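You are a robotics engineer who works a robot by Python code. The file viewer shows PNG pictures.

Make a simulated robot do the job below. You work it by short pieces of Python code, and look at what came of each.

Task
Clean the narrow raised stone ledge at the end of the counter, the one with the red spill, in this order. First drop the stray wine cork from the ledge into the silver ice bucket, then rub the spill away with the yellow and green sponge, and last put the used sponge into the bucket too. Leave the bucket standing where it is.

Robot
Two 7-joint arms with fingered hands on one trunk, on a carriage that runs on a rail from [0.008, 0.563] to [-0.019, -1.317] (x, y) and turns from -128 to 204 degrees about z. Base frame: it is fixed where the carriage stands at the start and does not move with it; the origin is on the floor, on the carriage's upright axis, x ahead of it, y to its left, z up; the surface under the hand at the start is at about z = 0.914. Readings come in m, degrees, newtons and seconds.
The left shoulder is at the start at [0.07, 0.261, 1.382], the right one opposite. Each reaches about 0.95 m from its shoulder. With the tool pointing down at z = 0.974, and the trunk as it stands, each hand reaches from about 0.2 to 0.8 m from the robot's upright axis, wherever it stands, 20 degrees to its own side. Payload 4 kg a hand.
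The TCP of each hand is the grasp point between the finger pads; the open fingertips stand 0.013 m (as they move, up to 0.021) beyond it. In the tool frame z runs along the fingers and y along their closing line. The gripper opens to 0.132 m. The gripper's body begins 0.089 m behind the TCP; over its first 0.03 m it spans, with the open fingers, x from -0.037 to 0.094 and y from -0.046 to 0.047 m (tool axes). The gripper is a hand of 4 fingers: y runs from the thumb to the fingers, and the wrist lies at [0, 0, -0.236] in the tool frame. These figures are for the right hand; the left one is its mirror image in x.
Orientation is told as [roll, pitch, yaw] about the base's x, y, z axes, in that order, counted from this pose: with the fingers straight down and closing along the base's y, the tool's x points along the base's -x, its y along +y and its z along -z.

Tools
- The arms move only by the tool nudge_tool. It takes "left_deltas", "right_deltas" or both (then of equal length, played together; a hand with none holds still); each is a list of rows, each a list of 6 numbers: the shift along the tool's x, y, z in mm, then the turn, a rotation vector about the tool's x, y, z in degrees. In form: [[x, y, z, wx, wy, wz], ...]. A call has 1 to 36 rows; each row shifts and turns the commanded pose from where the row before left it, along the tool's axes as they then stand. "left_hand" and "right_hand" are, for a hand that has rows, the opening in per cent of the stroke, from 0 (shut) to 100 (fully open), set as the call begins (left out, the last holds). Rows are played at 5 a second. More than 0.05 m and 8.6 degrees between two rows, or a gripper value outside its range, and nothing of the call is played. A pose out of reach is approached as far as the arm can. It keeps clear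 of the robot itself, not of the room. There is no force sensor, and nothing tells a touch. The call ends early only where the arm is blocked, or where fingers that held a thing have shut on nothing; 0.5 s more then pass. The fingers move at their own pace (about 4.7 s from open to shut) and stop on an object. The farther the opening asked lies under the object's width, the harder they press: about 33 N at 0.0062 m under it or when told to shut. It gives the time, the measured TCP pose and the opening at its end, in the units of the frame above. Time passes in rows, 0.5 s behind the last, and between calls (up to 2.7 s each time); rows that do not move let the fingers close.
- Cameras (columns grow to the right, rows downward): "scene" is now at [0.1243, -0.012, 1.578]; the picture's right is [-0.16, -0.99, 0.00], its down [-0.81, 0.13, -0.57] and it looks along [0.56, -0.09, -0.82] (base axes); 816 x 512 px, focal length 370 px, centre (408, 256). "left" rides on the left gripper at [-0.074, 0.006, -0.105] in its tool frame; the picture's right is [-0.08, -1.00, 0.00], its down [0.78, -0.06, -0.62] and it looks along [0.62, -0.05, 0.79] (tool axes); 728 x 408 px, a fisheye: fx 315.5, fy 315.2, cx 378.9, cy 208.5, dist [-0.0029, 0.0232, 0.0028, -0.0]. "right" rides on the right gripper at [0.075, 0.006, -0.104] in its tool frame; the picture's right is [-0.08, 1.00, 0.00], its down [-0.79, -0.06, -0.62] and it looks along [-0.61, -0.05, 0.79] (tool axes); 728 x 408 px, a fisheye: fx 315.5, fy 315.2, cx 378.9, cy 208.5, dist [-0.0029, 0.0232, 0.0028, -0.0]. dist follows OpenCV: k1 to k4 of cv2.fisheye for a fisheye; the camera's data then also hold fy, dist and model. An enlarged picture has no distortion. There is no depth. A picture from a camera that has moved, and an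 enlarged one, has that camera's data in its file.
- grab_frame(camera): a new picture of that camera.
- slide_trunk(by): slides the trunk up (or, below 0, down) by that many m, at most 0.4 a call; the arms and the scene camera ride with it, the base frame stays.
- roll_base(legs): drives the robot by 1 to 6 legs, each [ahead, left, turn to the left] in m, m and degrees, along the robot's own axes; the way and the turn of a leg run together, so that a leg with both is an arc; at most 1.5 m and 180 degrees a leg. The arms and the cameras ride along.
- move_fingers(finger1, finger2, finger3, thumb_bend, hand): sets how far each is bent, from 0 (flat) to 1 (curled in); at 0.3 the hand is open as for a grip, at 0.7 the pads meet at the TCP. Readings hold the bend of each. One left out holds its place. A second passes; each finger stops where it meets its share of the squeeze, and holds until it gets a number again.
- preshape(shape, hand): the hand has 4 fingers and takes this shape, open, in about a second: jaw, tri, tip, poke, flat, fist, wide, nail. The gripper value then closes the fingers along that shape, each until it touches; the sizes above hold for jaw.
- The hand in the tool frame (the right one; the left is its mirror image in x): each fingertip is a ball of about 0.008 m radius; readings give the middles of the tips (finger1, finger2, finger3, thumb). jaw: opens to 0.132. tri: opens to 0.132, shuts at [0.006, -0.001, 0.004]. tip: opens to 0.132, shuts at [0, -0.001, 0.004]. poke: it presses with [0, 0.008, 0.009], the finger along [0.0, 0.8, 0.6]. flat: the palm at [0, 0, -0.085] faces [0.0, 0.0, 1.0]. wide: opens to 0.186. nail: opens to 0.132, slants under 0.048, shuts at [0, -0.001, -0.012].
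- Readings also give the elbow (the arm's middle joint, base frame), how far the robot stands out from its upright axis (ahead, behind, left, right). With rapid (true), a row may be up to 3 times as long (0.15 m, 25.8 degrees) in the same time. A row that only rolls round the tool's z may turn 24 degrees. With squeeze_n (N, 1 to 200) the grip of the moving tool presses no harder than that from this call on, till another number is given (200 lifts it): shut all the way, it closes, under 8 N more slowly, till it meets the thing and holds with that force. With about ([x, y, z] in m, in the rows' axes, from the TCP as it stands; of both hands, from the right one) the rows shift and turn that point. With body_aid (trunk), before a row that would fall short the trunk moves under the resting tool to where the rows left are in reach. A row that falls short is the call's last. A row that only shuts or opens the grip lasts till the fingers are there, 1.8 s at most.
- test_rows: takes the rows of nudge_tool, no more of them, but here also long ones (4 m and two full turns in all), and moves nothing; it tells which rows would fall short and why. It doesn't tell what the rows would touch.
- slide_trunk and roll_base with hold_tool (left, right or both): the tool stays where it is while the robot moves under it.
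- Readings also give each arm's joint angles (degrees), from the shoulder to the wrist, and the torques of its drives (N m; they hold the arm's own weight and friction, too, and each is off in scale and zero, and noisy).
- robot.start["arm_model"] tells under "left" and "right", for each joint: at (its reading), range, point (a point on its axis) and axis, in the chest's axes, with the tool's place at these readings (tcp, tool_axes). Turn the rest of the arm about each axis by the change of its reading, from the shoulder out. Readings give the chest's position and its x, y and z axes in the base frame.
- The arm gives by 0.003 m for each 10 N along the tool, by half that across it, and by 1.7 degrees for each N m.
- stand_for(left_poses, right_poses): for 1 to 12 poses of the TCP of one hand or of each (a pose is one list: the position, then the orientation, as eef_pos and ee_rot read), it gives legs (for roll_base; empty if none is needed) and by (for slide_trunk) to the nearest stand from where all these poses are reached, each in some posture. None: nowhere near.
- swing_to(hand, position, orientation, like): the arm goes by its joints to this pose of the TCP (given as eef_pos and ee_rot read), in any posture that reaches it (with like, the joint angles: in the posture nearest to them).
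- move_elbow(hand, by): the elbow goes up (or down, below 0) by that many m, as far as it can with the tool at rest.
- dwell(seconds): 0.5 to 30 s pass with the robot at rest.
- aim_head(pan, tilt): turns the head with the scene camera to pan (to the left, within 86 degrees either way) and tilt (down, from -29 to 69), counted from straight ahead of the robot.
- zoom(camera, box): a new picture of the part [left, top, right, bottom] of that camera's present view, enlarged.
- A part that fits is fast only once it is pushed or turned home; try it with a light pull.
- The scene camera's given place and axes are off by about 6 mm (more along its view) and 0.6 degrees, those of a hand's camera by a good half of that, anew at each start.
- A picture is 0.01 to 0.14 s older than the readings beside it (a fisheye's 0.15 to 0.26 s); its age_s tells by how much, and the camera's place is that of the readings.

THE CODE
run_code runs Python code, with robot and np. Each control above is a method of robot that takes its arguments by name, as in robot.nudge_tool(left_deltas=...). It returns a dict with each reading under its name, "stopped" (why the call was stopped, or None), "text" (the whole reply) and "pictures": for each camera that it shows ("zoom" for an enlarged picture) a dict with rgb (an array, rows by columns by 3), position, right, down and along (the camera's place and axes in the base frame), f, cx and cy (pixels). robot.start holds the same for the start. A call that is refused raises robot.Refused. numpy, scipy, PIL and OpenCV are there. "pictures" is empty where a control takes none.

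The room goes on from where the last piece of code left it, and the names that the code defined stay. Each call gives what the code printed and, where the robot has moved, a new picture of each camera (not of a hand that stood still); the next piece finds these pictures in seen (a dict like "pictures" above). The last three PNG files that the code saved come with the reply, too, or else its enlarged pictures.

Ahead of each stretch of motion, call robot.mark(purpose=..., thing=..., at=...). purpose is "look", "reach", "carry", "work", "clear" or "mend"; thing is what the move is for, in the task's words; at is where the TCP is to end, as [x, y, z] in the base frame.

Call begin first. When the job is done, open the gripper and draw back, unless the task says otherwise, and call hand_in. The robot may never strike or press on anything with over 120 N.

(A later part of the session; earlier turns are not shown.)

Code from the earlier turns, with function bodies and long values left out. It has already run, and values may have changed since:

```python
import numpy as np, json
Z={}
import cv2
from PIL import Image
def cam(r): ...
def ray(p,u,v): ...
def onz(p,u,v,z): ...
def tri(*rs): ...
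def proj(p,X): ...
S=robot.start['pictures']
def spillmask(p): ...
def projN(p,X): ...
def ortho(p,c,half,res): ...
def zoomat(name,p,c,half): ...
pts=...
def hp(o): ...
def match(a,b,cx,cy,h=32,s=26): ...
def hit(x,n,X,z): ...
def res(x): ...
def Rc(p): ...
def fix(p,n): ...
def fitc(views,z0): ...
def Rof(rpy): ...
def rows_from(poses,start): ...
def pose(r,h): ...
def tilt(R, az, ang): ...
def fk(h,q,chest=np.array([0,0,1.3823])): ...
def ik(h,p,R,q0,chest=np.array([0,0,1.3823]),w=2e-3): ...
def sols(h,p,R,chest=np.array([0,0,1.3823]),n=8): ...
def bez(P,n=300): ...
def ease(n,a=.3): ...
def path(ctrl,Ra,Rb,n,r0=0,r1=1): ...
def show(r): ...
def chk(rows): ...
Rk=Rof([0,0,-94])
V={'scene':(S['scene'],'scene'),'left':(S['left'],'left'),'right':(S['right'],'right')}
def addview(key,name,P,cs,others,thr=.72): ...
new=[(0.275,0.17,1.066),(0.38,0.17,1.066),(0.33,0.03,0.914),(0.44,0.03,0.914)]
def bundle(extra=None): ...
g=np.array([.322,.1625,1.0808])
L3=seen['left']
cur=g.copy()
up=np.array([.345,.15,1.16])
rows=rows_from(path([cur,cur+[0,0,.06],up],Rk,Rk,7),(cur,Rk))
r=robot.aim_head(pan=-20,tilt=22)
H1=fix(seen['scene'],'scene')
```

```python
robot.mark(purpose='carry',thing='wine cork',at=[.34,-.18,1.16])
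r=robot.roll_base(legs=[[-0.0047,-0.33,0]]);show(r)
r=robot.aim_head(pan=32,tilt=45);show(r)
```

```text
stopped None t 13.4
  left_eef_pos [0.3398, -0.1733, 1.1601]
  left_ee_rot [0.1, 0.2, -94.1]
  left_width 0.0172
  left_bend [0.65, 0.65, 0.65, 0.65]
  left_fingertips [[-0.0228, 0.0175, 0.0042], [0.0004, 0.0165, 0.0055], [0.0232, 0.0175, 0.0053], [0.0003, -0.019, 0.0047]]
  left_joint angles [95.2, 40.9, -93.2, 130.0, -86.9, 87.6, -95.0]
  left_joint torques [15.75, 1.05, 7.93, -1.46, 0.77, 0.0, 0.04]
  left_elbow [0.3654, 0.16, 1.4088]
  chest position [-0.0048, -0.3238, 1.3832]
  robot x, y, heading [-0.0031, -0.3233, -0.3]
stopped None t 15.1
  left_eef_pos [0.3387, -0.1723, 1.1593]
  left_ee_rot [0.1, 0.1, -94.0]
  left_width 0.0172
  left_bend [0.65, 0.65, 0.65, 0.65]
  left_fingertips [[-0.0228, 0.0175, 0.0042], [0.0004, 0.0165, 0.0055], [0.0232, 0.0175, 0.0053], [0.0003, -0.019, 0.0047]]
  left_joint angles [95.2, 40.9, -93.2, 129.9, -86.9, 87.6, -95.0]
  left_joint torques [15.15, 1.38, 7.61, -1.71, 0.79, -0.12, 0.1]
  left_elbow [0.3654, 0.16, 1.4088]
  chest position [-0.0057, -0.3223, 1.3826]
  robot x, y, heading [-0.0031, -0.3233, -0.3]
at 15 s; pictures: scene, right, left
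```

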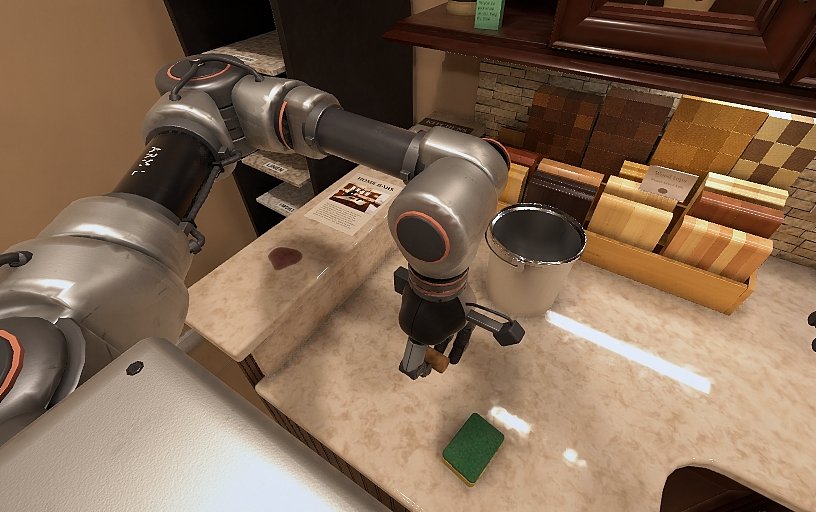

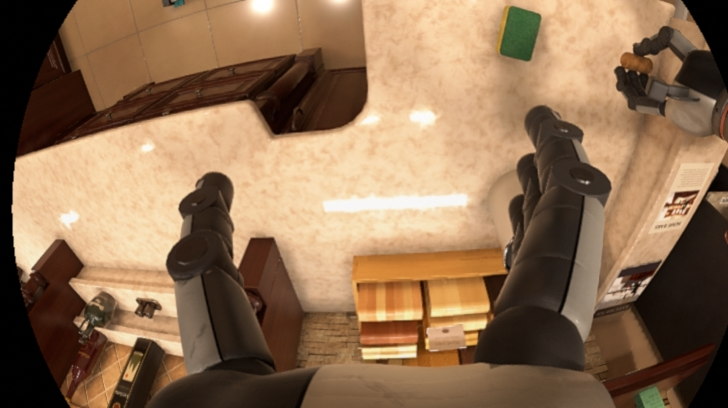

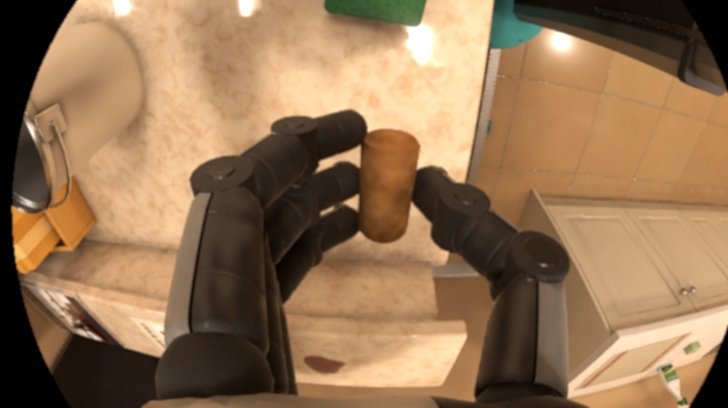

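```python
S3=seen['scene'];V['scene3']=(S3,'scene');L4=seen['left'];V['left4']=(L4,'left')
_=addview('scene3','scene',S3,[pts[2],pts[3],new[0],pts[8],pts[10],pts[11],pts[5]],['scene','left','right','left3'])
_=addview('left4','left',L4,[pts[5],pts[6]],['scene','left','right'])
x=bundle()
Z['bk3']=robot.zoom(camera='scene',box=[470,190,600,320]);Z['sp3']=robot.zoom(camera='scene',box=[425,400,525,495]);Z['spill3']=robot.zoom(camera='scene',box=[215,215,355,300])
C={k:fix(v,'left' if k[0]=='L' else 'right' if k[0]=='R' else 'scene') for k,v in Z.items()}
H3=fix(S3,'scene')
print('cab corner',tri(ray(C['cab1'],38,377),ray(H3,383,36)))
```

```text
(0.42, 0.21, 1.066) scene scene3 [(5.8, 0.3), (5.8, 1.4), (5.6, -0.0), (5.8, 1.0), (6.0, 1.0)]
(0.42, 0.21, 1.066) left scene3 [(2.9, -4.1), (3.3, -2.0), (3.5, -4.0), (4.0, -2.3), (4.0, -2.8)]
(0.42, 0.21, 1.066) right scene3 [(8.0, -3.4), (8.5, -2.2), (8.5, -3.9), (8.8, -2.6), (8.8, -3.0)]
(0.48, 0.16, 1.066) scene scene3 [(6.5, 1.1), (6.3, 1.4), (5.5, 1.0), (5.7, 1.5), (5.9, 1.2)]
(0.48, 0.16, 1.066) left scene3 [(2.4, -2.8), (2.3, -1.9), (2.7, -2.7), (2.8, -1.4), (2.4, -2.3)]
(0.48, 0.16, 1.066) right scene3 [(8.5, -2.4), (8.2, -2.7)]
(0.48, 0.16, 1.066) left3 scene3 [(9.8, -5.1), (9.6, -4.7), (9.1, -4.4)]
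(0.52, -0.35, 0.914) scene scene3 [(7.0, 2.4), (6.9, 2.4), (6.6, 2.6), (6.5, 2.7), (6.8, 2.6)]
(0.52, -0.35, 0.914) left scene3 [(2.6, 7.2), (2.8, 6.7), (2.8, 7.3)]
(0.52, -0.35, 0.914) right scene3 [(12.5, -1.7), (12.7, -1.8)]
(0.42, -0.4, 0.914) scene scene3 [(6.0, 3.2), (5.6, 3.3)]
(0.42, -0.4, 0.914) left scene3 [(3.9, 8.5), (3.7, 9.3)]
(0.42, -0.4, 0.914) right scene3 [(11.8, -1.4)]
(0.32, -0.05, 0.914) scene scene3 [(6.3, 2.0), (6.1, 2.3), (6.1, 2.2), (6.0, 2.4), (6.0, 2.2)]
(0.32, -0.05, 0.914) left scene3 [(4.1, 2.5), (4.0, 3.2), (4.6, 2.8), (4.6, 3.7), (4.3, 3.0)]
(0.32, -0.05, 0.914) right scene3 [(10.3, -1.7), (10.7, -1.4), (10.2, -1.4), (10.4, -1.7)]
(0.4, -0.13, 0.914) scene left4 [(-6.4, 3.7)]
(0.4, -0.13, 0.914) left left4 [(-9.1, 5.5)]
(0.4, -0.13, 0.914) right left4 [(-1.4, 0.2), (-1.4, -0.1)]
[[ 0.0013  0.0044 -0.0076  0.0046 -0.0117  0.0048]
 [-0.0019  0.0025  0.002  -0.0009 -0.0088 -0.0022]
 [ 0.0026  0.0038 -0.0008 -0.0002  0.0031 -0.0025]] [1.0665 0.9135] cost 101.67990266978492
sd [0.0009 0.0012 0.0018 0.0007 0.0012 0.0013 0.0006 0.0011 0.0015 0.0009 0.0012 0.0014 0.0009 0.0013 0.0016 0.001  0.0014 0.0015 0.0017 0.0017]
cab corner (array([0.8727, 0.2646, 1.3624]), [0.0012, 0.0012])
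at 15 s; pictures: 117_zoom.png, 118_zoom.png, 119_zoom.png
```

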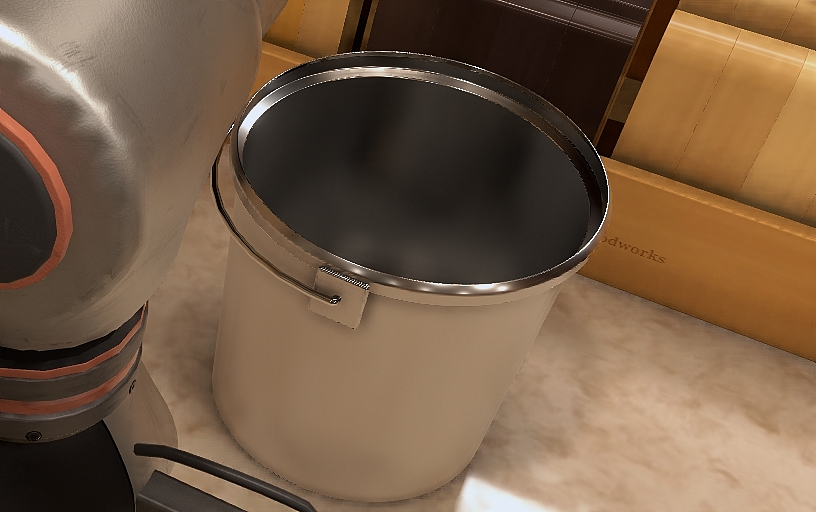

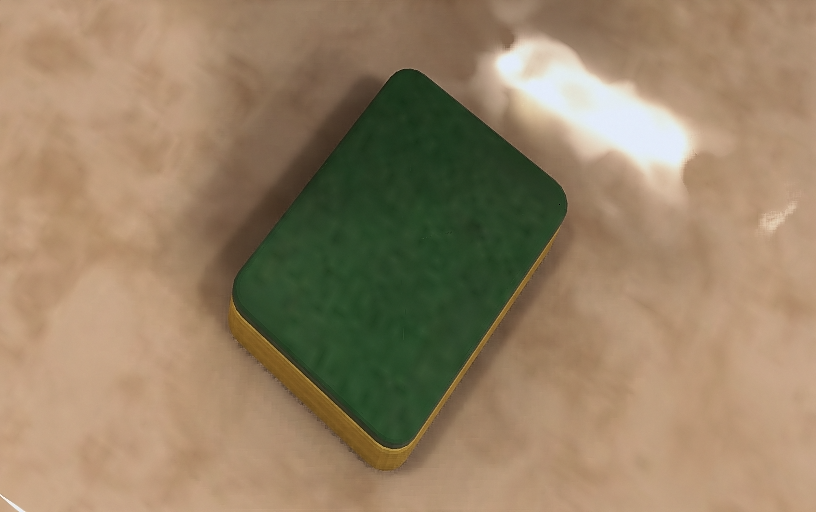

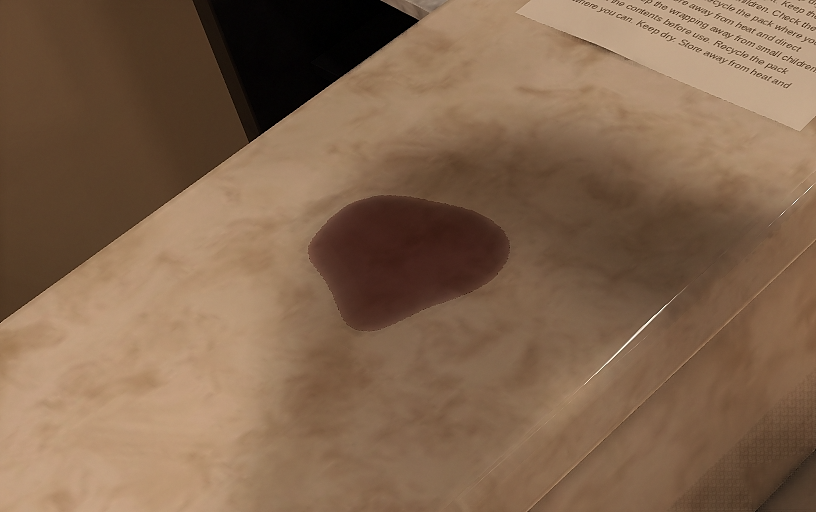

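```python
bo=fitc([('Rbucket',[(150,600),(250,652),(350,666),(480,640),(570,570)]),('bucket',[(300,88),(400,66),(470,76),(420,260),(320,240)]),('bk3',[(237,140),(290,70),(390,51),(500,73),(580,130),(609,200),(560,265),(460,284),(350,260),(270,212)]),('Lbucket',[(420,660),(560,612),(680,505)])],1.1);print(bo)
bi=fitc([('Rbucket',[(122,470),(200,595),(350,630),(520,580),(579,470)]),('bucket',[(259,175),(300,115),(400,90),(465,103)]),('bk3',[(243,160),(290,95),(390,76),(500,104),(565,153),(590,210)]),('Lbucket',[(420,645),(560,585),(660,490),(700,315)])],1.1);print(bi)
BK=bi[0][:2]
p0,Ra=pose(r,'left');Rb=tilt(Rof([0,0,-70]),-10,14)
end=np.array([BK[0],BK[1],1.06])
ps=path([p0,[.62,-.19,1.18],[.715,-.198,1.20],end],Ra,Rb,18,0,.85)
print(np.array([q for q,_ in ps]))
rows=rows_from(ps,(p0,Ra));ok=chk(rows)
```

```text
(array([ 0.7312, -0.197 ,  1.1021,  0.0917]), np.float64(0.007232060094312626))
(array([ 0.7318, -0.1972,  1.087 ,  0.0873]), np.float64(0.0023684935628964093))
[[ 0.3434 -0.1726  1.1596]
 [ 0.3571 -0.1735  1.1607]
 [ 0.3786 -0.1748  1.1623]
 [ 0.4061 -0.1766  1.1644]
 [ 0.4374 -0.1786  1.1668]
 [ 0.4697 -0.1807  1.1692]
 [ 0.5021 -0.1828  1.1714]
 [ 0.5345 -0.185   1.1731]
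 [ 0.567  -0.1871  1.1739]
 [ 0.5994 -0.1893  1.1734]
 [ 0.6317 -0.1915  1.1703]
 [ 0.6632 -0.1936  1.1629]
 [ 0.6918 -0.1955  1.1478]
 [ 0.7125 -0.1967  1.1244]
 [ 0.7238 -0.1972  1.0992]
 [ 0.729  -0.1973  1.0782]
 [ 0.7312 -0.1972  1.0647]
 [ 0.7318 -0.1972  1.06  ]]
rows 18 max mm 32.5 deg 2.3
every row is in reach
left fingertips at the last pose, as now bent (base frame): [[0.757, -0.213, 1.062], [0.75, -0.191, 1.059], [0.742, -0.17, 1.056], [0.717, -0.204, 1.053]]
at 15 s; pictures: scene
```

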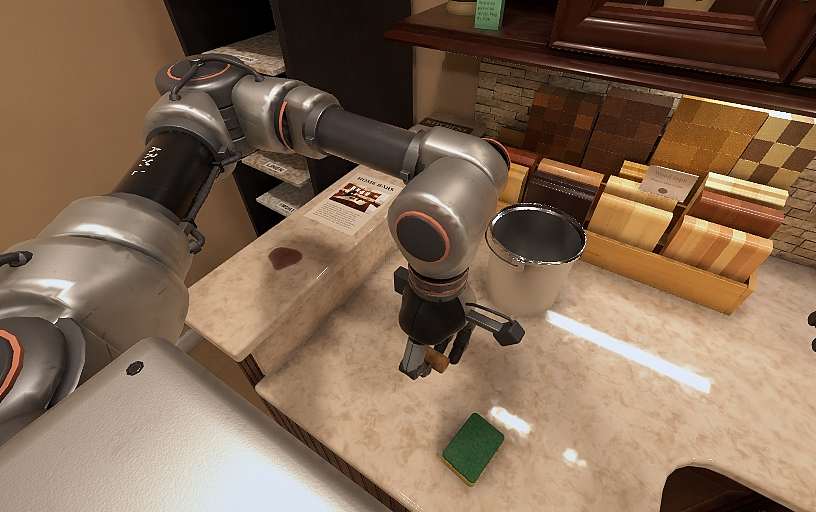

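```python
end=np.array([BK[0]+.007,BK[1],1.06])
ps=path([p0,[.62,-.19,1.18],[.725,-.198,1.20],end],Ra,Rb,17,0,.85)
rows=rows_from(ps,(p0,Ra))
robot.mark(purpose='carry',thing='wine cork',at=end.tolist())
r=robot.nudge_tool(left_deltas=rows);show(r)
```

```text
stopped None t 18.7
  left_eef_pos [0.7409, -0.1968, 1.0622]
  left_ee_rot [11.8, -7.2, -70.6]
  left_width 0.017
  left_bend [0.65, 0.65, 0.65, 0.65]
  left_fingertips [[-0.0228, 0.0175, 0.0042], [0.0004, 0.0165, 0.0055], [0.0232, 0.0175, 0.0053], [0.0003, -0.019, 0.0047]]
  left_joint angles [83.4, 17.3, -92.0, 49.6, -97.6, 70.0, -125.9]
  left_joint torques [25.44, 2.11, 8.33, -0.84, 0.6, -0.47, 0.09]
  left_elbow [0.4301, 0.0185, 1.3398]
  chest position [-0.005, -0.3207, 1.3812]
  robot x, y, heading [-0.0031, -0.3233, -0.3]
at 19 s; pictures: scene, left
```

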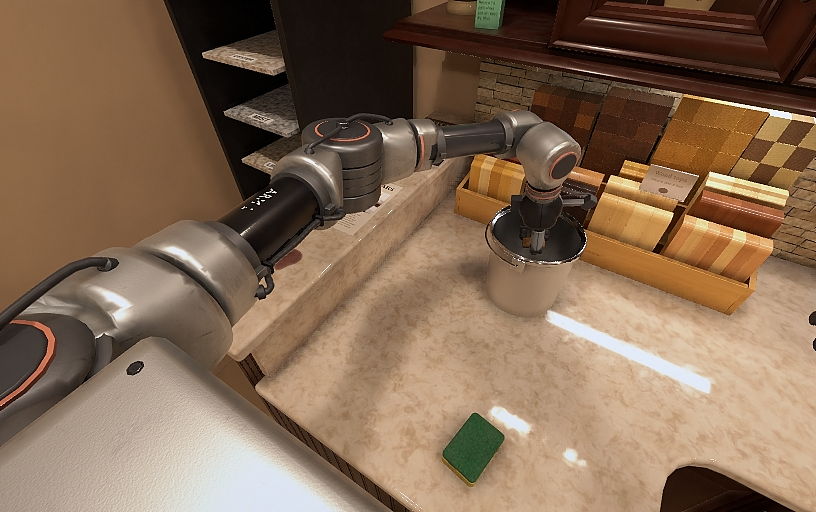

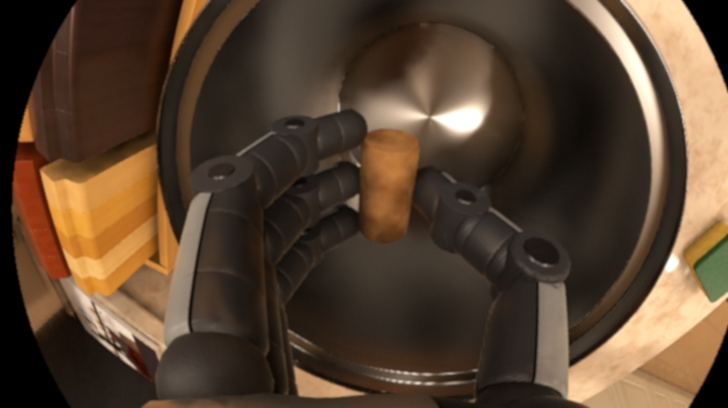

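```python
L5=seen['left']
robot.mark(purpose='clear',thing='wine cork',at=end.tolist())
r=robot.nudge_tool(left_deltas=[[0]*6],left_hand=33);show(r)
# sponge outline from the views taken so far
def greenpoly(c,z):
    a=c['rgb'].astype(int);m=((a[...,1]>a[...,0]+8)&(a[...,1]>a[...,2]+8)).astype(np.uint8)
    m=cv2.morphologyEx(m,cv2.MORPH_OPEN,np.ones((3,3)))
    k=max(cv2.findContours(m,cv2.RETR_EXTERNAL,cv2.CHAIN_APPROX_NONE)[0],key=cv2.contourArea)[:,0]
    P=np.array([onz(c,u+.5,v+.5,z)[:2] for u,v in k[::3]])
    (cx,cy),(w,h),an=cv2.minAreaRect((P*1000).astype(np.float32));return np.round([cx,cy,w,h,an],1)
for z in (.940,.944,.948):
    print(z,[greenpoly(C[k],z) for k in ['sponge','Rsponge','sp3']])
```

```text
stopped None t 20.1
  left_eef_pos [0.7407, -0.1967, 1.0625]
  left_ee_rot [11.9, -7.2, -70.6]
  left_width 0.0416
  left_bend [0.57, 0.57, 0.57, 0.57]
  left_fingertips [[-0.0228, 0.0302, 0.005], [0.0002, 0.0298, 0.006], [0.0233, 0.0294, 0.0059], [-0.0001, -0.0303, 0.0046]]
  left_joint angles [83.4, 17.4, -92.0, 49.8, -97.7, 70.0, -125.8]
  left_joint torques [24.87, 1.58, 7.47, -1.62, 0.71, -0.28, -0.03]
  left_elbow [0.4301, 0.0185, 1.3398]
  chest position [-0.005, -0.3209, 1.3812]
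  robot x, y, heading [-0.0031, -0.3234, -0.3]
0.94 [array([ 346.8, -255.7,   64.8,   95.4,   79.8]), array([ 346. , -254.9,   64.6,   94.9,   79.7]), array([ 347.6, -254.2,   64.8,   95.2,   79.9])]
0.944 [array([ 345.4, -254.2,   64.4,   94.8,   79.8]), array([ 345.6, -254.4,   64.2,   94.2,   79.7]), array([ 346.2, -254.4,   64.4,   94.6,   79.9])]
0.948 [array([ 344. , -252.7,   64. ,   94.2,   79.8]), array([ 345.2, -253.9,   63.7,   93.5,   79.7]), array([ 344.8, -254.6,   64. ,   94. ,   79.9])]
at 20 s; pictures: scene, left
```

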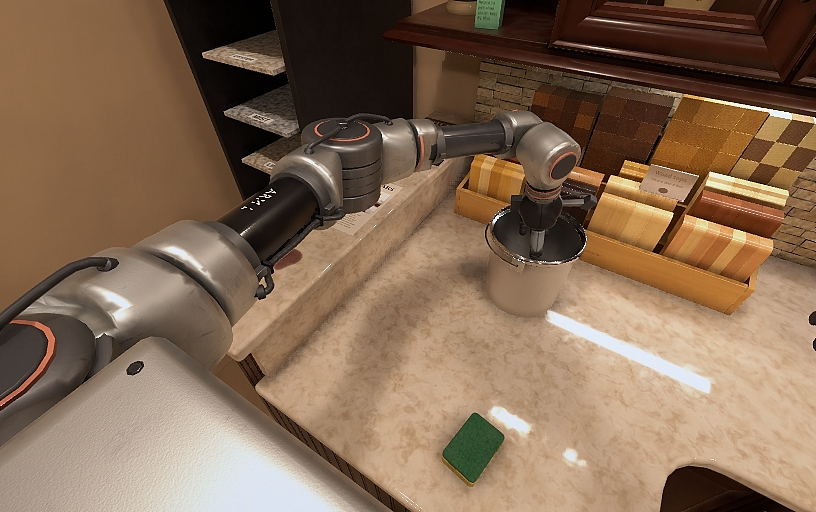

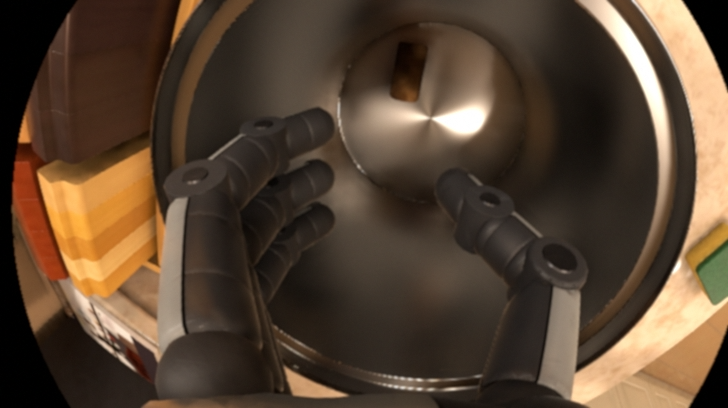

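```python
p0,Ra=pose(r,'left');Rs=Rof([0,0,-10.2]);SP=np.array([.3458,-.2544]);pre=np.array([*SP,.985])
mid=np.array([.64,-.205,1.16])
B=np.vstack([bez([p0,p0+[0,0,.07],[.72,-.199,1.16],mid]),bez([mid,[.46,-.225,1.16],[*SP,1.10],pre])[1:]])
ps=path(B,Ra,Rs,22,.15,.92)
print(np.array([q for q,_ in ps])[:12])
rows=rows_from(ps,(p0,Ra))
if chk(rows):
    robot.mark(purpose='reach',thing='yellow and green sponge',at=[*SP.tolist(),.935])
    r=robot.nudge_tool(left_deltas=rows,left_hand=68);show(r)
```

```text
[[ 0.7407 -0.1967  1.0663]
 [ 0.7403 -0.1967  1.0775]
 [ 0.7386 -0.1969  1.0953]
 [ 0.7326 -0.1975  1.1182]
 [ 0.7167 -0.1989  1.1409]
 [ 0.6893 -0.2012  1.1547]
 [ 0.6578 -0.2036  1.1595]
 [ 0.626  -0.2066  1.1599]
 [ 0.5942 -0.2105  1.1586]
 [ 0.5626 -0.2146  1.1559]
 [ 0.5312 -0.2192  1.1513]
 [ 0.5003 -0.224   1.1447]]
rows 22 max mm 32.0 deg 4.6
every row is in reach
left fingertips at the last pose, as now bent (base frame): [[0.373, -0.228, 0.976], [0.35, -0.224, 0.976], [0.328, -0.22, 0.976], [0.339, -0.284, 0.978]]
stopped None t 24.8
  left_eef_pos [0.3469, -0.2543, 0.9828]
  left_ee_rot [0.4, -0.1, -10.5]
  left_width 0.0872
  left_bend [0.43, 0.43, 0.43, 0.44]
  left_fingertips [[-0.023, 0.0528, 0.0048], [0.0002, 0.054, 0.0048], [0.0228, 0.054, 0.0052], [-0.0002, -0.0537, 0.0037]]
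  left_joint angles [75.8, 24.2, -102.6, 115.4, -110.1, 79.8, -5.9]
  left_joint torques [17.25, 1.68, 8.34, 1.52, 0.69, -0.09, 0.08]
  left_elbow [0.4074, 0.0635, 1.2888]
  chest position [-0.0049, -0.3222, 1.3826]
  robot x, y, heading [-0.0031, -0.3233, -0.3]
at 25 s; pictures: scene, left
```

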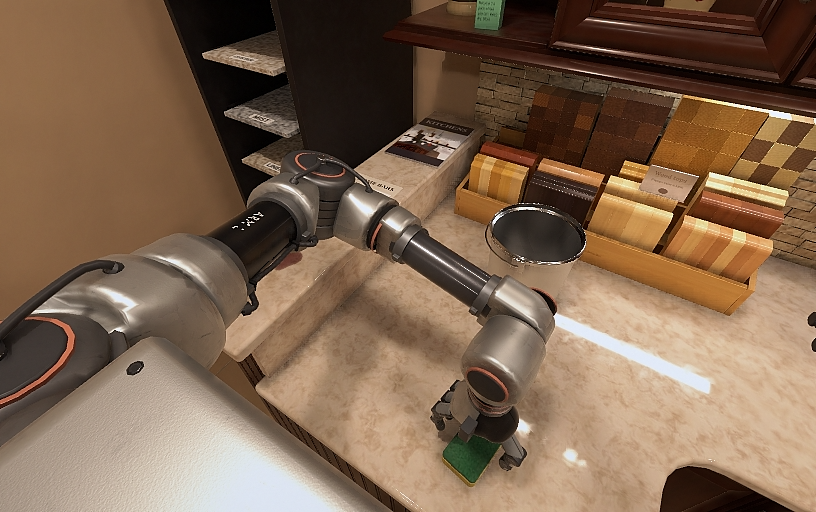

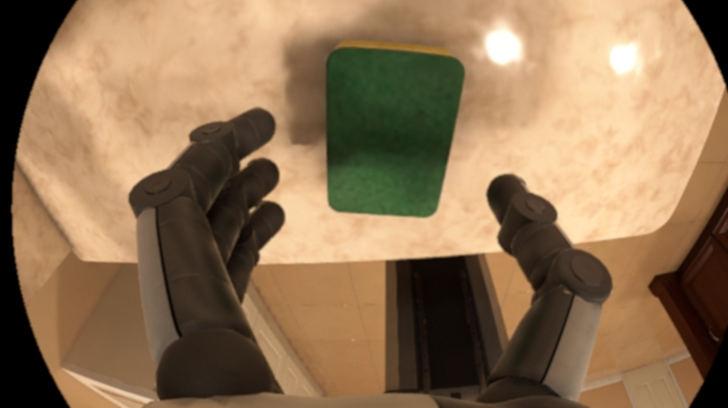

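```python
z2=robot.zoom(camera='left',box=[290,25,500,235]);c2=fix(z2,'left')
for z in (.938,.941,.944,.947): print(z,greenpoly(c2,z))
print(c2['position'])
P=cam(z2);p,R=pose(r,'left');print(R.T@(P['position']-p))
```

```text
0.938 [ 345.3 -257.1   65.4   96.7   79.7]
0.941 [ 346.7 -257.1   64.1   94.7   79.7]
0.944 [ 348.2 -257.2   62.8   92.8   79.7]
0.947 [ 349.7 -257.3   61.4   90.8   79.7]
[ 0.4183 -0.2616  1.0865]
[-0.0751  0.0048 -0.1035]
at 25 s; pictures: 129_zoom.png
```

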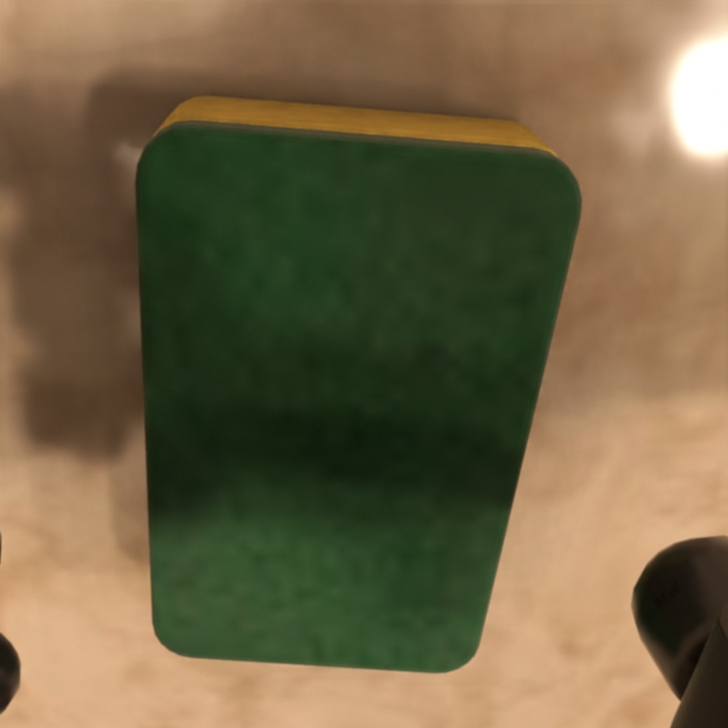

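```python
p0,Ra=pose(r,'left');Ra=Rof([.25,-.05,-10.4]);gs=np.array([.3462,-.256,.935])
rows=rows_from(path([p0,[gs[0],gs[1],.965],gs],Ra,Rs,6),(p0,Ra))
robot.mark(purpose='reach',thing='yellow and green sponge',at=gs.tolist())
r=robot.nudge_tool(left_deltas=rows);show(r)
if not r['stopped']:
    r=robot.nudge_tool(left_deltas=[[0]*6],left_hand=0,squeeze_n=25);show(r);rg=r
```

```text
stopped None t 26.3
  left_eef_pos [0.3438, -0.2568, 0.9348]
  left_ee_rot [-0.3, -0.1, -10.1]
  left_width 0.0872
  left_bend [0.43, 0.43, 0.43, 0.44]
  left_fingertips [[-0.023, 0.0528, 0.0048], [0.0002, 0.054, 0.0048], [0.0228, 0.054, 0.0052], [-0.0002, -0.0537, 0.0037]]
  left_joint angles [72.1, 23.4, -105.9, 111.4, -114.5, 75.4, -6.5]
  left_joint torques [16.62, 1.78, 8.1, 2.06, 0.69, -0.08, 0.04]
  left_elbow [0.4005, 0.0571, 1.2668]
  chest position [-0.0051, -0.3221, 1.3823]
  robot x, y, heading [-0.0031, -0.3234, -0.3]
stopped None t 31.2
  left_eef_pos [0.3437, -0.2567, 0.9348]
  left_ee_rot [-0.3, -0.1, -10.1]
  left_width 0.023
  left_bend [0.75, 0.74, 0.74, 0.51]
  left_fingertips [[-0.0227, -0.0041, 0.0024], [-0.0005, -0.002, 0.0043], [0.0231, -0.001, 0.0024], [-0.0002, -0.0402, 0.0032]]
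  left_joint angles [72.1, 23.4, -105.9, 111.5, -114.6, 75.4, -6.5]
  left_joint torques [15.85, 0.77, 7.93, 1.07, 0.85, 0.03, 0.08]
  left_elbow [0.3985, 0.0602, 1.2643]
  chest position [-0.005, -0.3221, 1.3823]
  robot x, y, heading [-0.0031, -0.3234, -0.3]
at 31 s; pictures: scene, left
```

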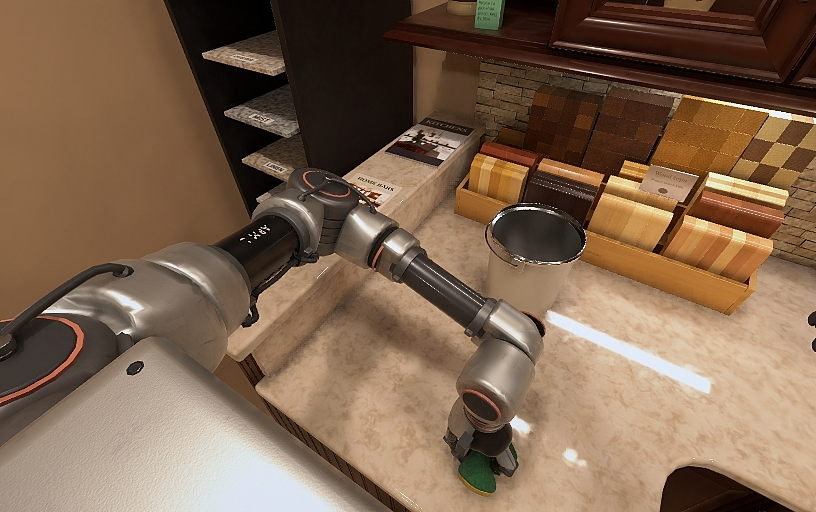

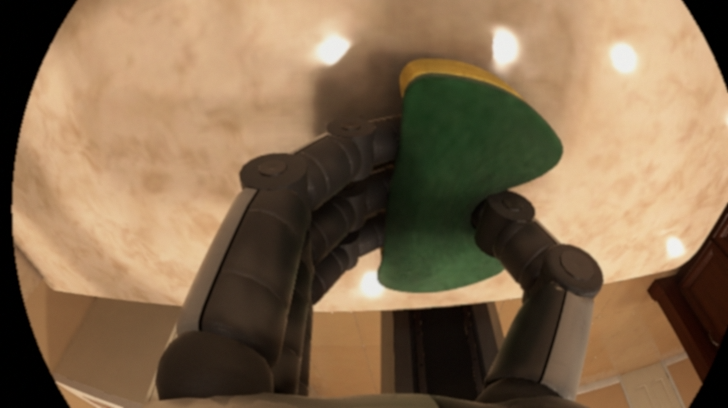

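```python
a=robot.zoom(camera='scene',box=[430,410,540,505]);b=robot.zoom(camera='left',box=[320,40,600,320]);c=robot.zoom(camera='right',box=[460,0,600,90])
```

```text
at 31 s; pictures: 133_zoom.png, 134_zoom.png, 135_zoom.png
```

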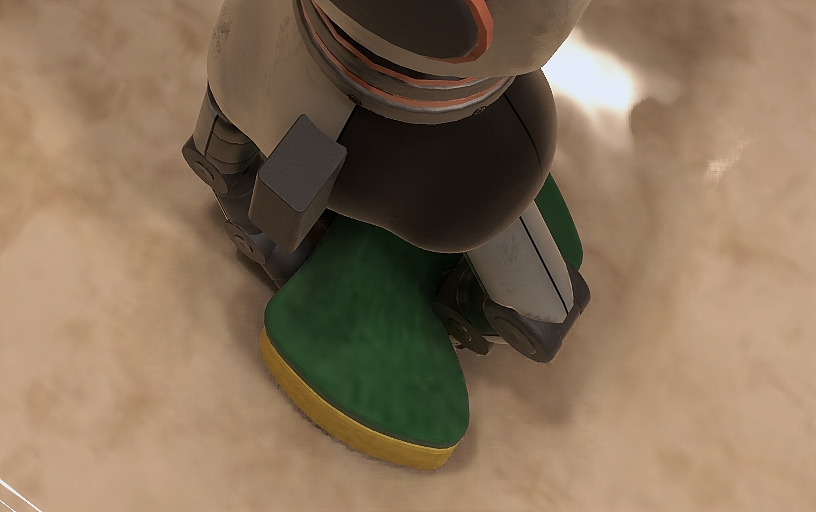

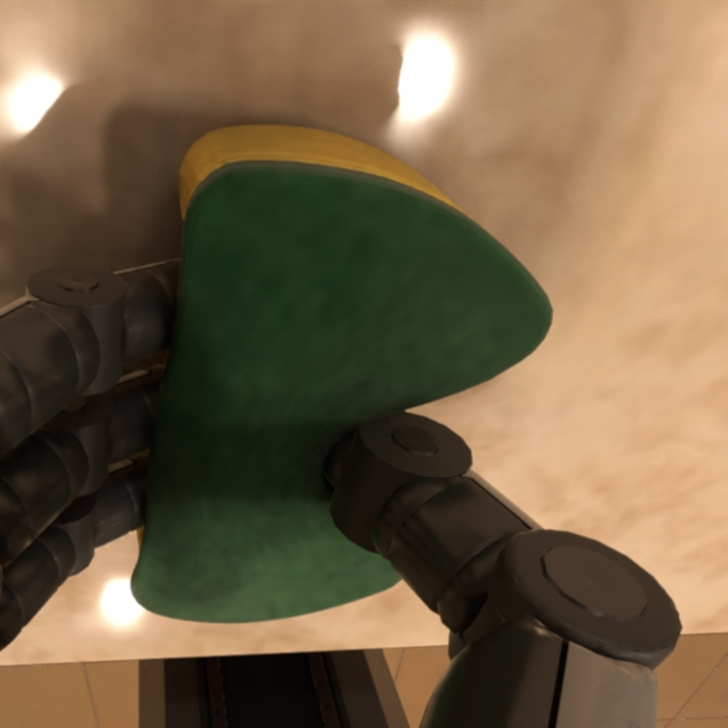

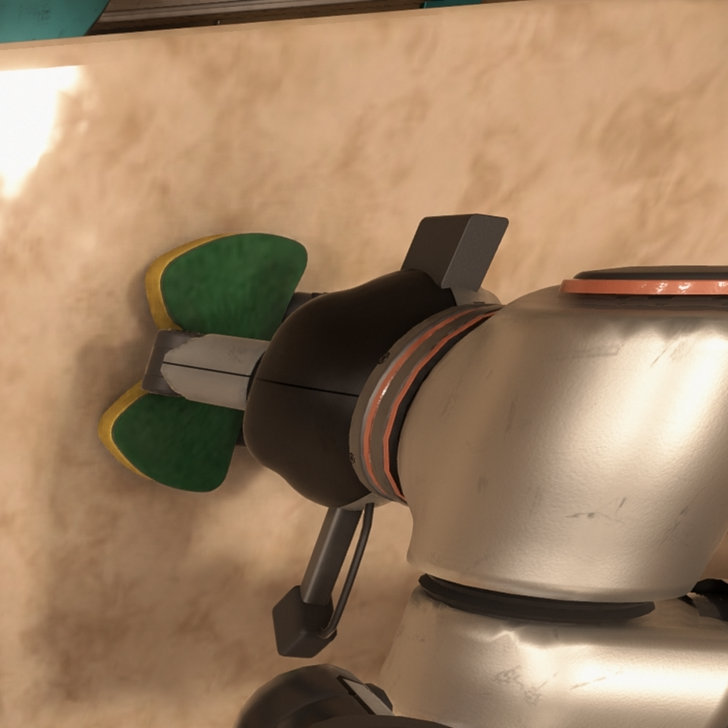

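```python
print('spill',np.array([onz(C['spill3'],*p,1.0665)[:2] for p in [(308,250),(335,213),(385,195),(470,210),(509,247),(470,291),(362,331),(335,305)]]))
print('leaflet',onz(C['spill3'],516,13,1.0665),onz(C['spill3'],800,130,1.0665))
a=ray(fix(S['scene'],'scene'),100,118);b=ray(H3,290,100)
t=np.linalg.solve(np.array([a[1][:2],-b[1][:2]]).T,(b[0]-a[0])[:2]);print('rack edge',a[0][:2]+t[0]*a[1][:2])
p0,Ra=pose(r,'left');Rw=Rof([-.3,-.1,0]);hov=np.array([.385,.264,1.115])
mid=np.array([.365,-.02,1.16])
B=np.vstack([bez([p0,p0+[0,0,.14],[.353,-.18,1.16],mid]),bez([mid,[.378,.16,1.16],[.385,.264,1.16],hov])[1:]])
ps=path(B,Ra,Rw,22,.1,.9);rows=rows_from(ps,(p0,Ra))
if chk(rows):
    robot.mark(purpose='carry',thing='yellow and green sponge',at=hov.tolist())
    r=robot.nudge_tool(left_deltas=rows);show(r)
```

```text
spill [[0.411  0.2505]
 [0.4292 0.2565]
 [0.4453 0.2481]
 [0.4556 0.2163]
 [0.449  0.1912]
 [0.426  0.1875]
 [0.3931 0.2053]
 [0.397  0.2223]]
leaflet [0.5475 0.2812 1.0665] [0.551  0.1423 1.0665]
rack edge [0.6506 0.3575]
rows 22 max mm 39.2 deg 0.7
every row is in reach
left fingertips at the last pose, as now bent (base frame): [[0.409, 0.261, 1.114], [0.386, 0.262, 1.113], [0.363, 0.262, 1.113], [0.386, 0.225, 1.114]]
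stopped None t 36.1
  left_eef_pos [0.3831, 0.2623, 1.1163]
  left_ee_rot [0.0, 0.2, -0.1]
  left_width 0.0204
  left_bend [0.74, 0.73, 0.74, 0.52]
  left_fingertips [[-0.0229, -0.0032, 0.0034], [-0.0003, -0.0016, 0.0045], [0.0234, -0.0014, 0.0036], [0.0004, -0.038, 0.0026]]
  left_joint angles [86.5, 96.3, -91.5, 98.9, -90.3, 85.2, -87.4]
  left_joint torques [6.42, 3.07, 9.64, -1.33, 0.71, -0.22, 0.09]
  left_elbow [0.0579, 0.3123, 1.3811]
  chest position [-0.0061, -0.3224, 1.3805]
  robot x, y, heading [-0.0031, -0.3234, -0.3]
at 36 s; pictures: scene, left
```

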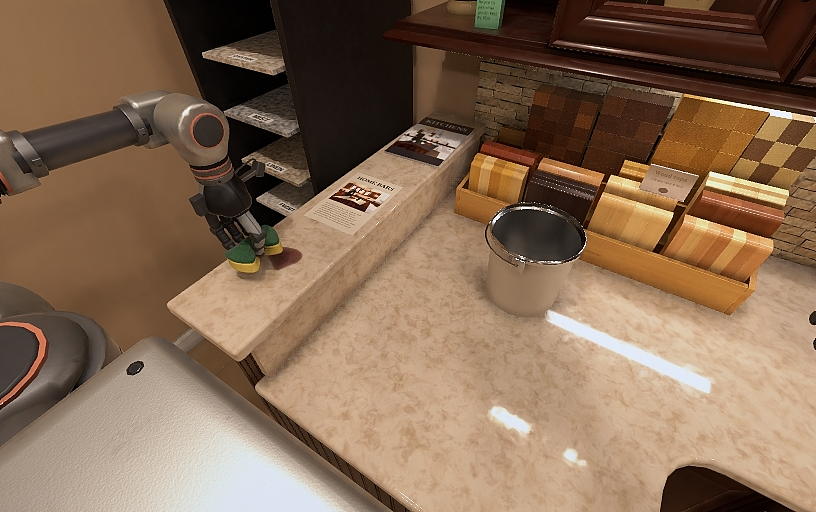

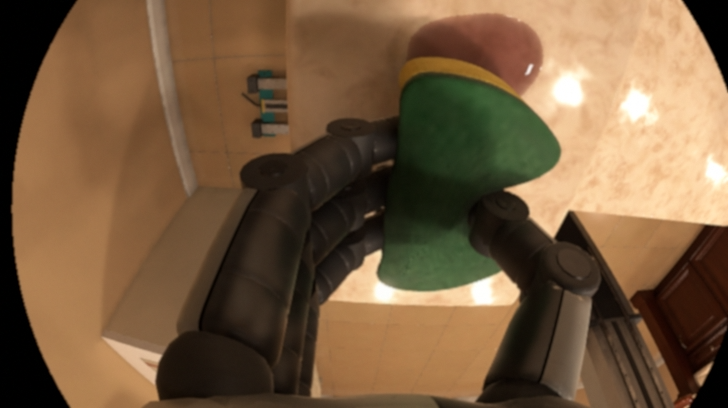

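```python
a=robot.zoom(camera='scene',box=[200,205,320,290])
T0=np.array(r['left_joint torques'])
def jac(q,ch):
    p,_,_=fk('left',q,ch);J=[]
    for i in range(7):
        d=np.array(q,float);d[i]+=.01;J.append((fk('left',d,ch)[0]-p)/np.radians(.01))
    return np.array(J)
print(jac(r['left_joint angles'],np.array(r['chest position'])).T)
Lh=fix(seen['left'],'left');print([onz(Lh,*p,1.0665)[:2] for p in [(407,50),(480,14),(543,55)]])
```

```text
[[ 0.2654 -0.3244  0.2659 -0.0479 -0.0051 -0.2361 -0.    ]
 [-0.      0.3323  0.0269 -0.3484 -0.2354  0.0108  0.0001]
 [ 0.3168  0.0198  0.3505  0.0052  0.065   0.0008  0.    ]]
[array([0.4306, 0.2573]), array([0.4531, 0.2251]), array([0.4398, 0.1881])]
at 36 s; pictures: 139_zoom.png
```

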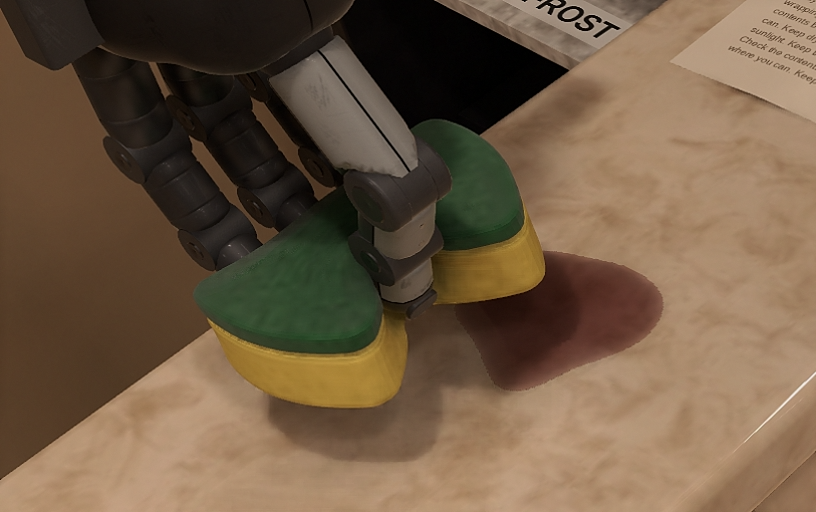

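```python
p0,Ra=pose(r,'left');w0=np.array([.382,.263,1.0842])
robot.mark(purpose='work',thing='red spill',at=w0.tolist())
rows=rows_from(path([p0,w0],Ra,Ra,5),(p0,Ra))
r=robot.nudge_tool(left_deltas=rows);show(r)
print('dT',np.array(r['left_joint torques'])-T0)
a=robot.zoom(camera='scene',box=[200,215,320,300])
```

```text
stopped None t 37.4
  left_eef_pos [0.384, 0.2646, 1.0874]
  left_ee_rot [0.0, 0.1, -0.1]
  left_width 0.0204
  left_bend [0.74, 0.73, 0.74, 0.52]
  left_fingertips [[-0.0229, -0.0032, 0.0034], [-0.0003, -0.0016, 0.0045], [0.0234, -0.0014, 0.0036], [0.0004, -0.038, 0.0026]]
  left_joint angles [83.8, 95.6, -93.8, 97.9, -90.7, 80.2, -87.7]
  left_joint torques [6.96, 3.62, 9.46, -1.33, 0.78, -0.18, 0.04]
  left_elbow [0.0615, 0.3136, 1.3802]
  chest position [-0.0063, -0.3223, 1.3805]
  robot x, y, heading [-0.0031, -0.3234, -0.3]
dT [ 0.54  0.55 -0.18  0.    0.07  0.04 -0.05]
at 37 s; pictures: scene, left, 141_zoom.png
```

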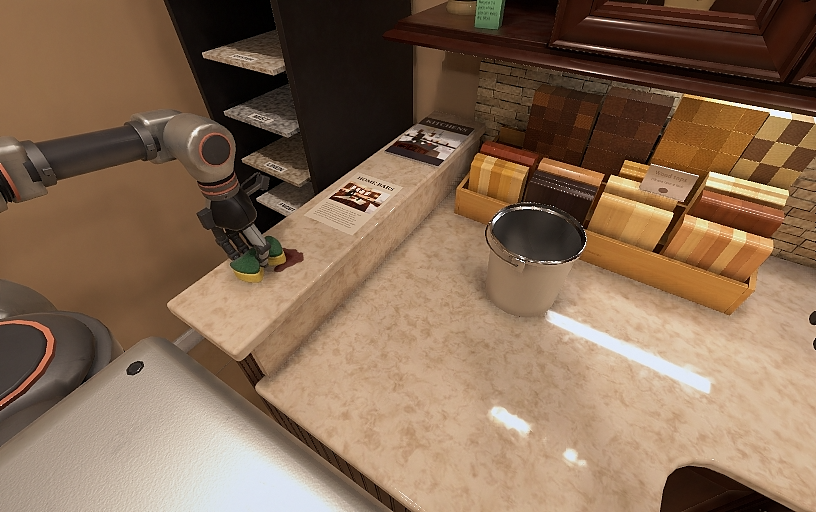

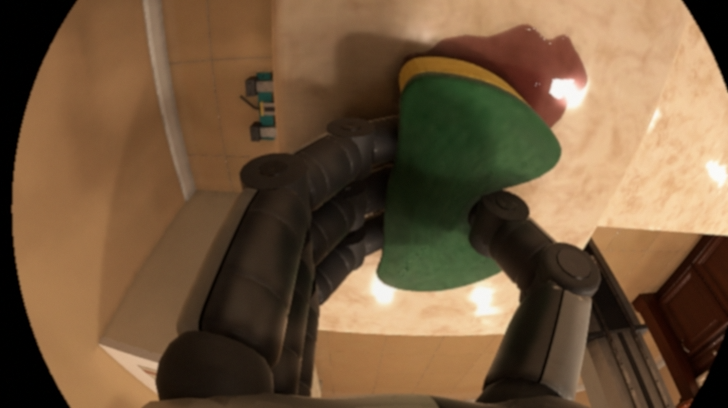

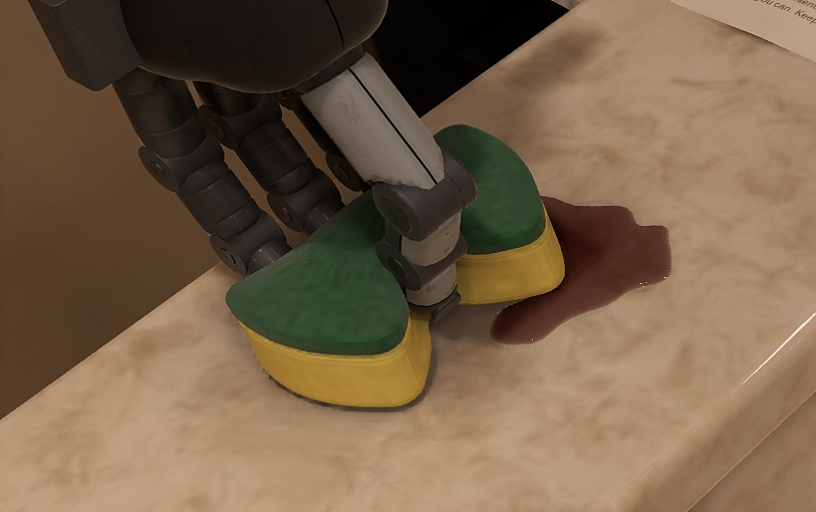

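```python
p0,Ra=pose(r,'left');zw=p0[2]-.0035
ps=[(np.array([p0[0],p0[1],zw]),Ra)]
n=30
for i in range(1,n+1):
    xx=.426-.042*np.cos(np.pi*i/5);yy=.2646-.050*np.clip((i-3)/23,0,1)
    ps.append((np.array([xx,yy,zw]),Ra))
rows=rows_from(ps,(p0,Ra))
robot.mark(purpose='work',thing='red spill',at=ps[-1][0].tolist())
r=robot.nudge_tool(left_deltas=rows);show(r);cmd=ps[-1][0].copy()
print('dT',np.array(r['left_joint torques'])-T0)
a=robot.zoom(camera='scene',box=[210,215,330,300])
```

```text
stopped None t 43.9
  left_eef_pos [0.3847, 0.2157, 1.0833]
  left_ee_rot [-0.1, -0.1, -0.1]
  left_width 0.0196
  left_bend [0.74, 0.73, 0.74, 0.52]
  left_fingertips [[-0.0235, -0.003, 0.0041], [-0.0003, -0.0016, 0.0045], [0.0234, -0.0014, 0.0036], [-0.0006, -0.0371, 0.002]]
  left_joint angles [88.1, 93.7, -98.2, 104.7, -92.4, 80.1, -78.8]
  left_joint torques [6.16, 1.47, 8.47, -0.76, 0.75, 0.24, -0.04]
  left_elbow [0.07, 0.3112, 1.3793]
  chest position [-0.0052, -0.3227, 1.3834]
  robot x, y, heading [-0.0031, -0.3234, -0.3]
dT [-0.26 -1.6  -1.17  0.57  0.04  0.46 -0.13]
at 44 s; pictures: scene, left, 144_zoom.png
```

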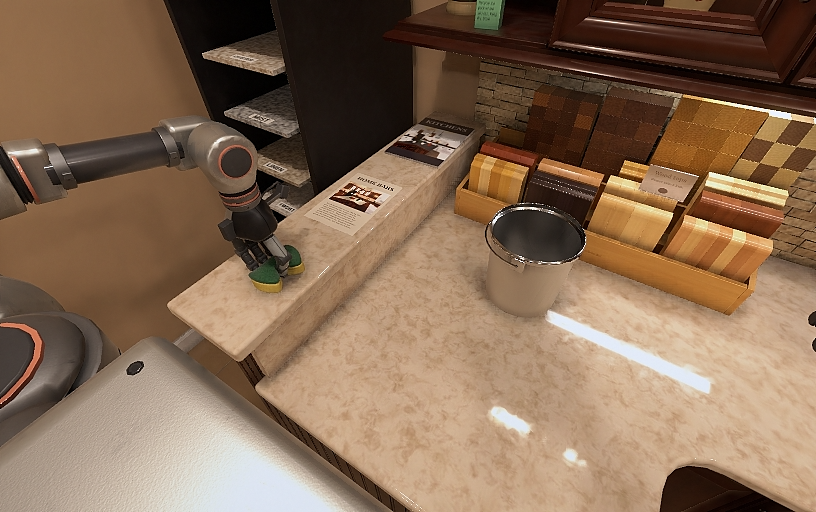

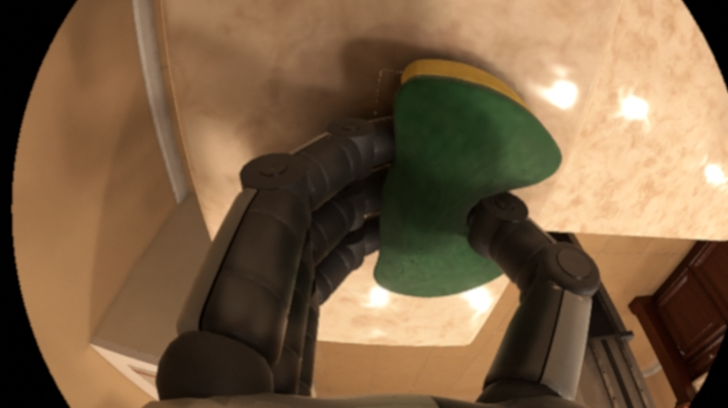

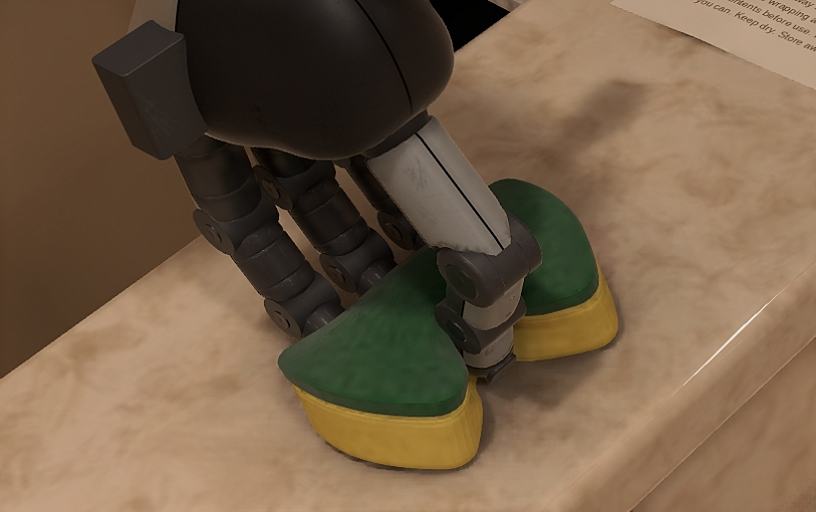

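```python
a=robot.zoom(camera='left',box=[320,20,450,150]);b=robot.zoom(camera='left',box=[230,0,620,200])
Lh=fix(seen['left'],'left');print([onz(Lh,*p,1.0665)[:2] for p in [(379,70),(400,70),(376,115)]])
```

```text
[array([0.4279, 0.2213]), array([0.4286, 0.2132]), array([0.4088, 0.2211])]
at 44 s; pictures: 146_zoom.png, 147_zoom.png
```

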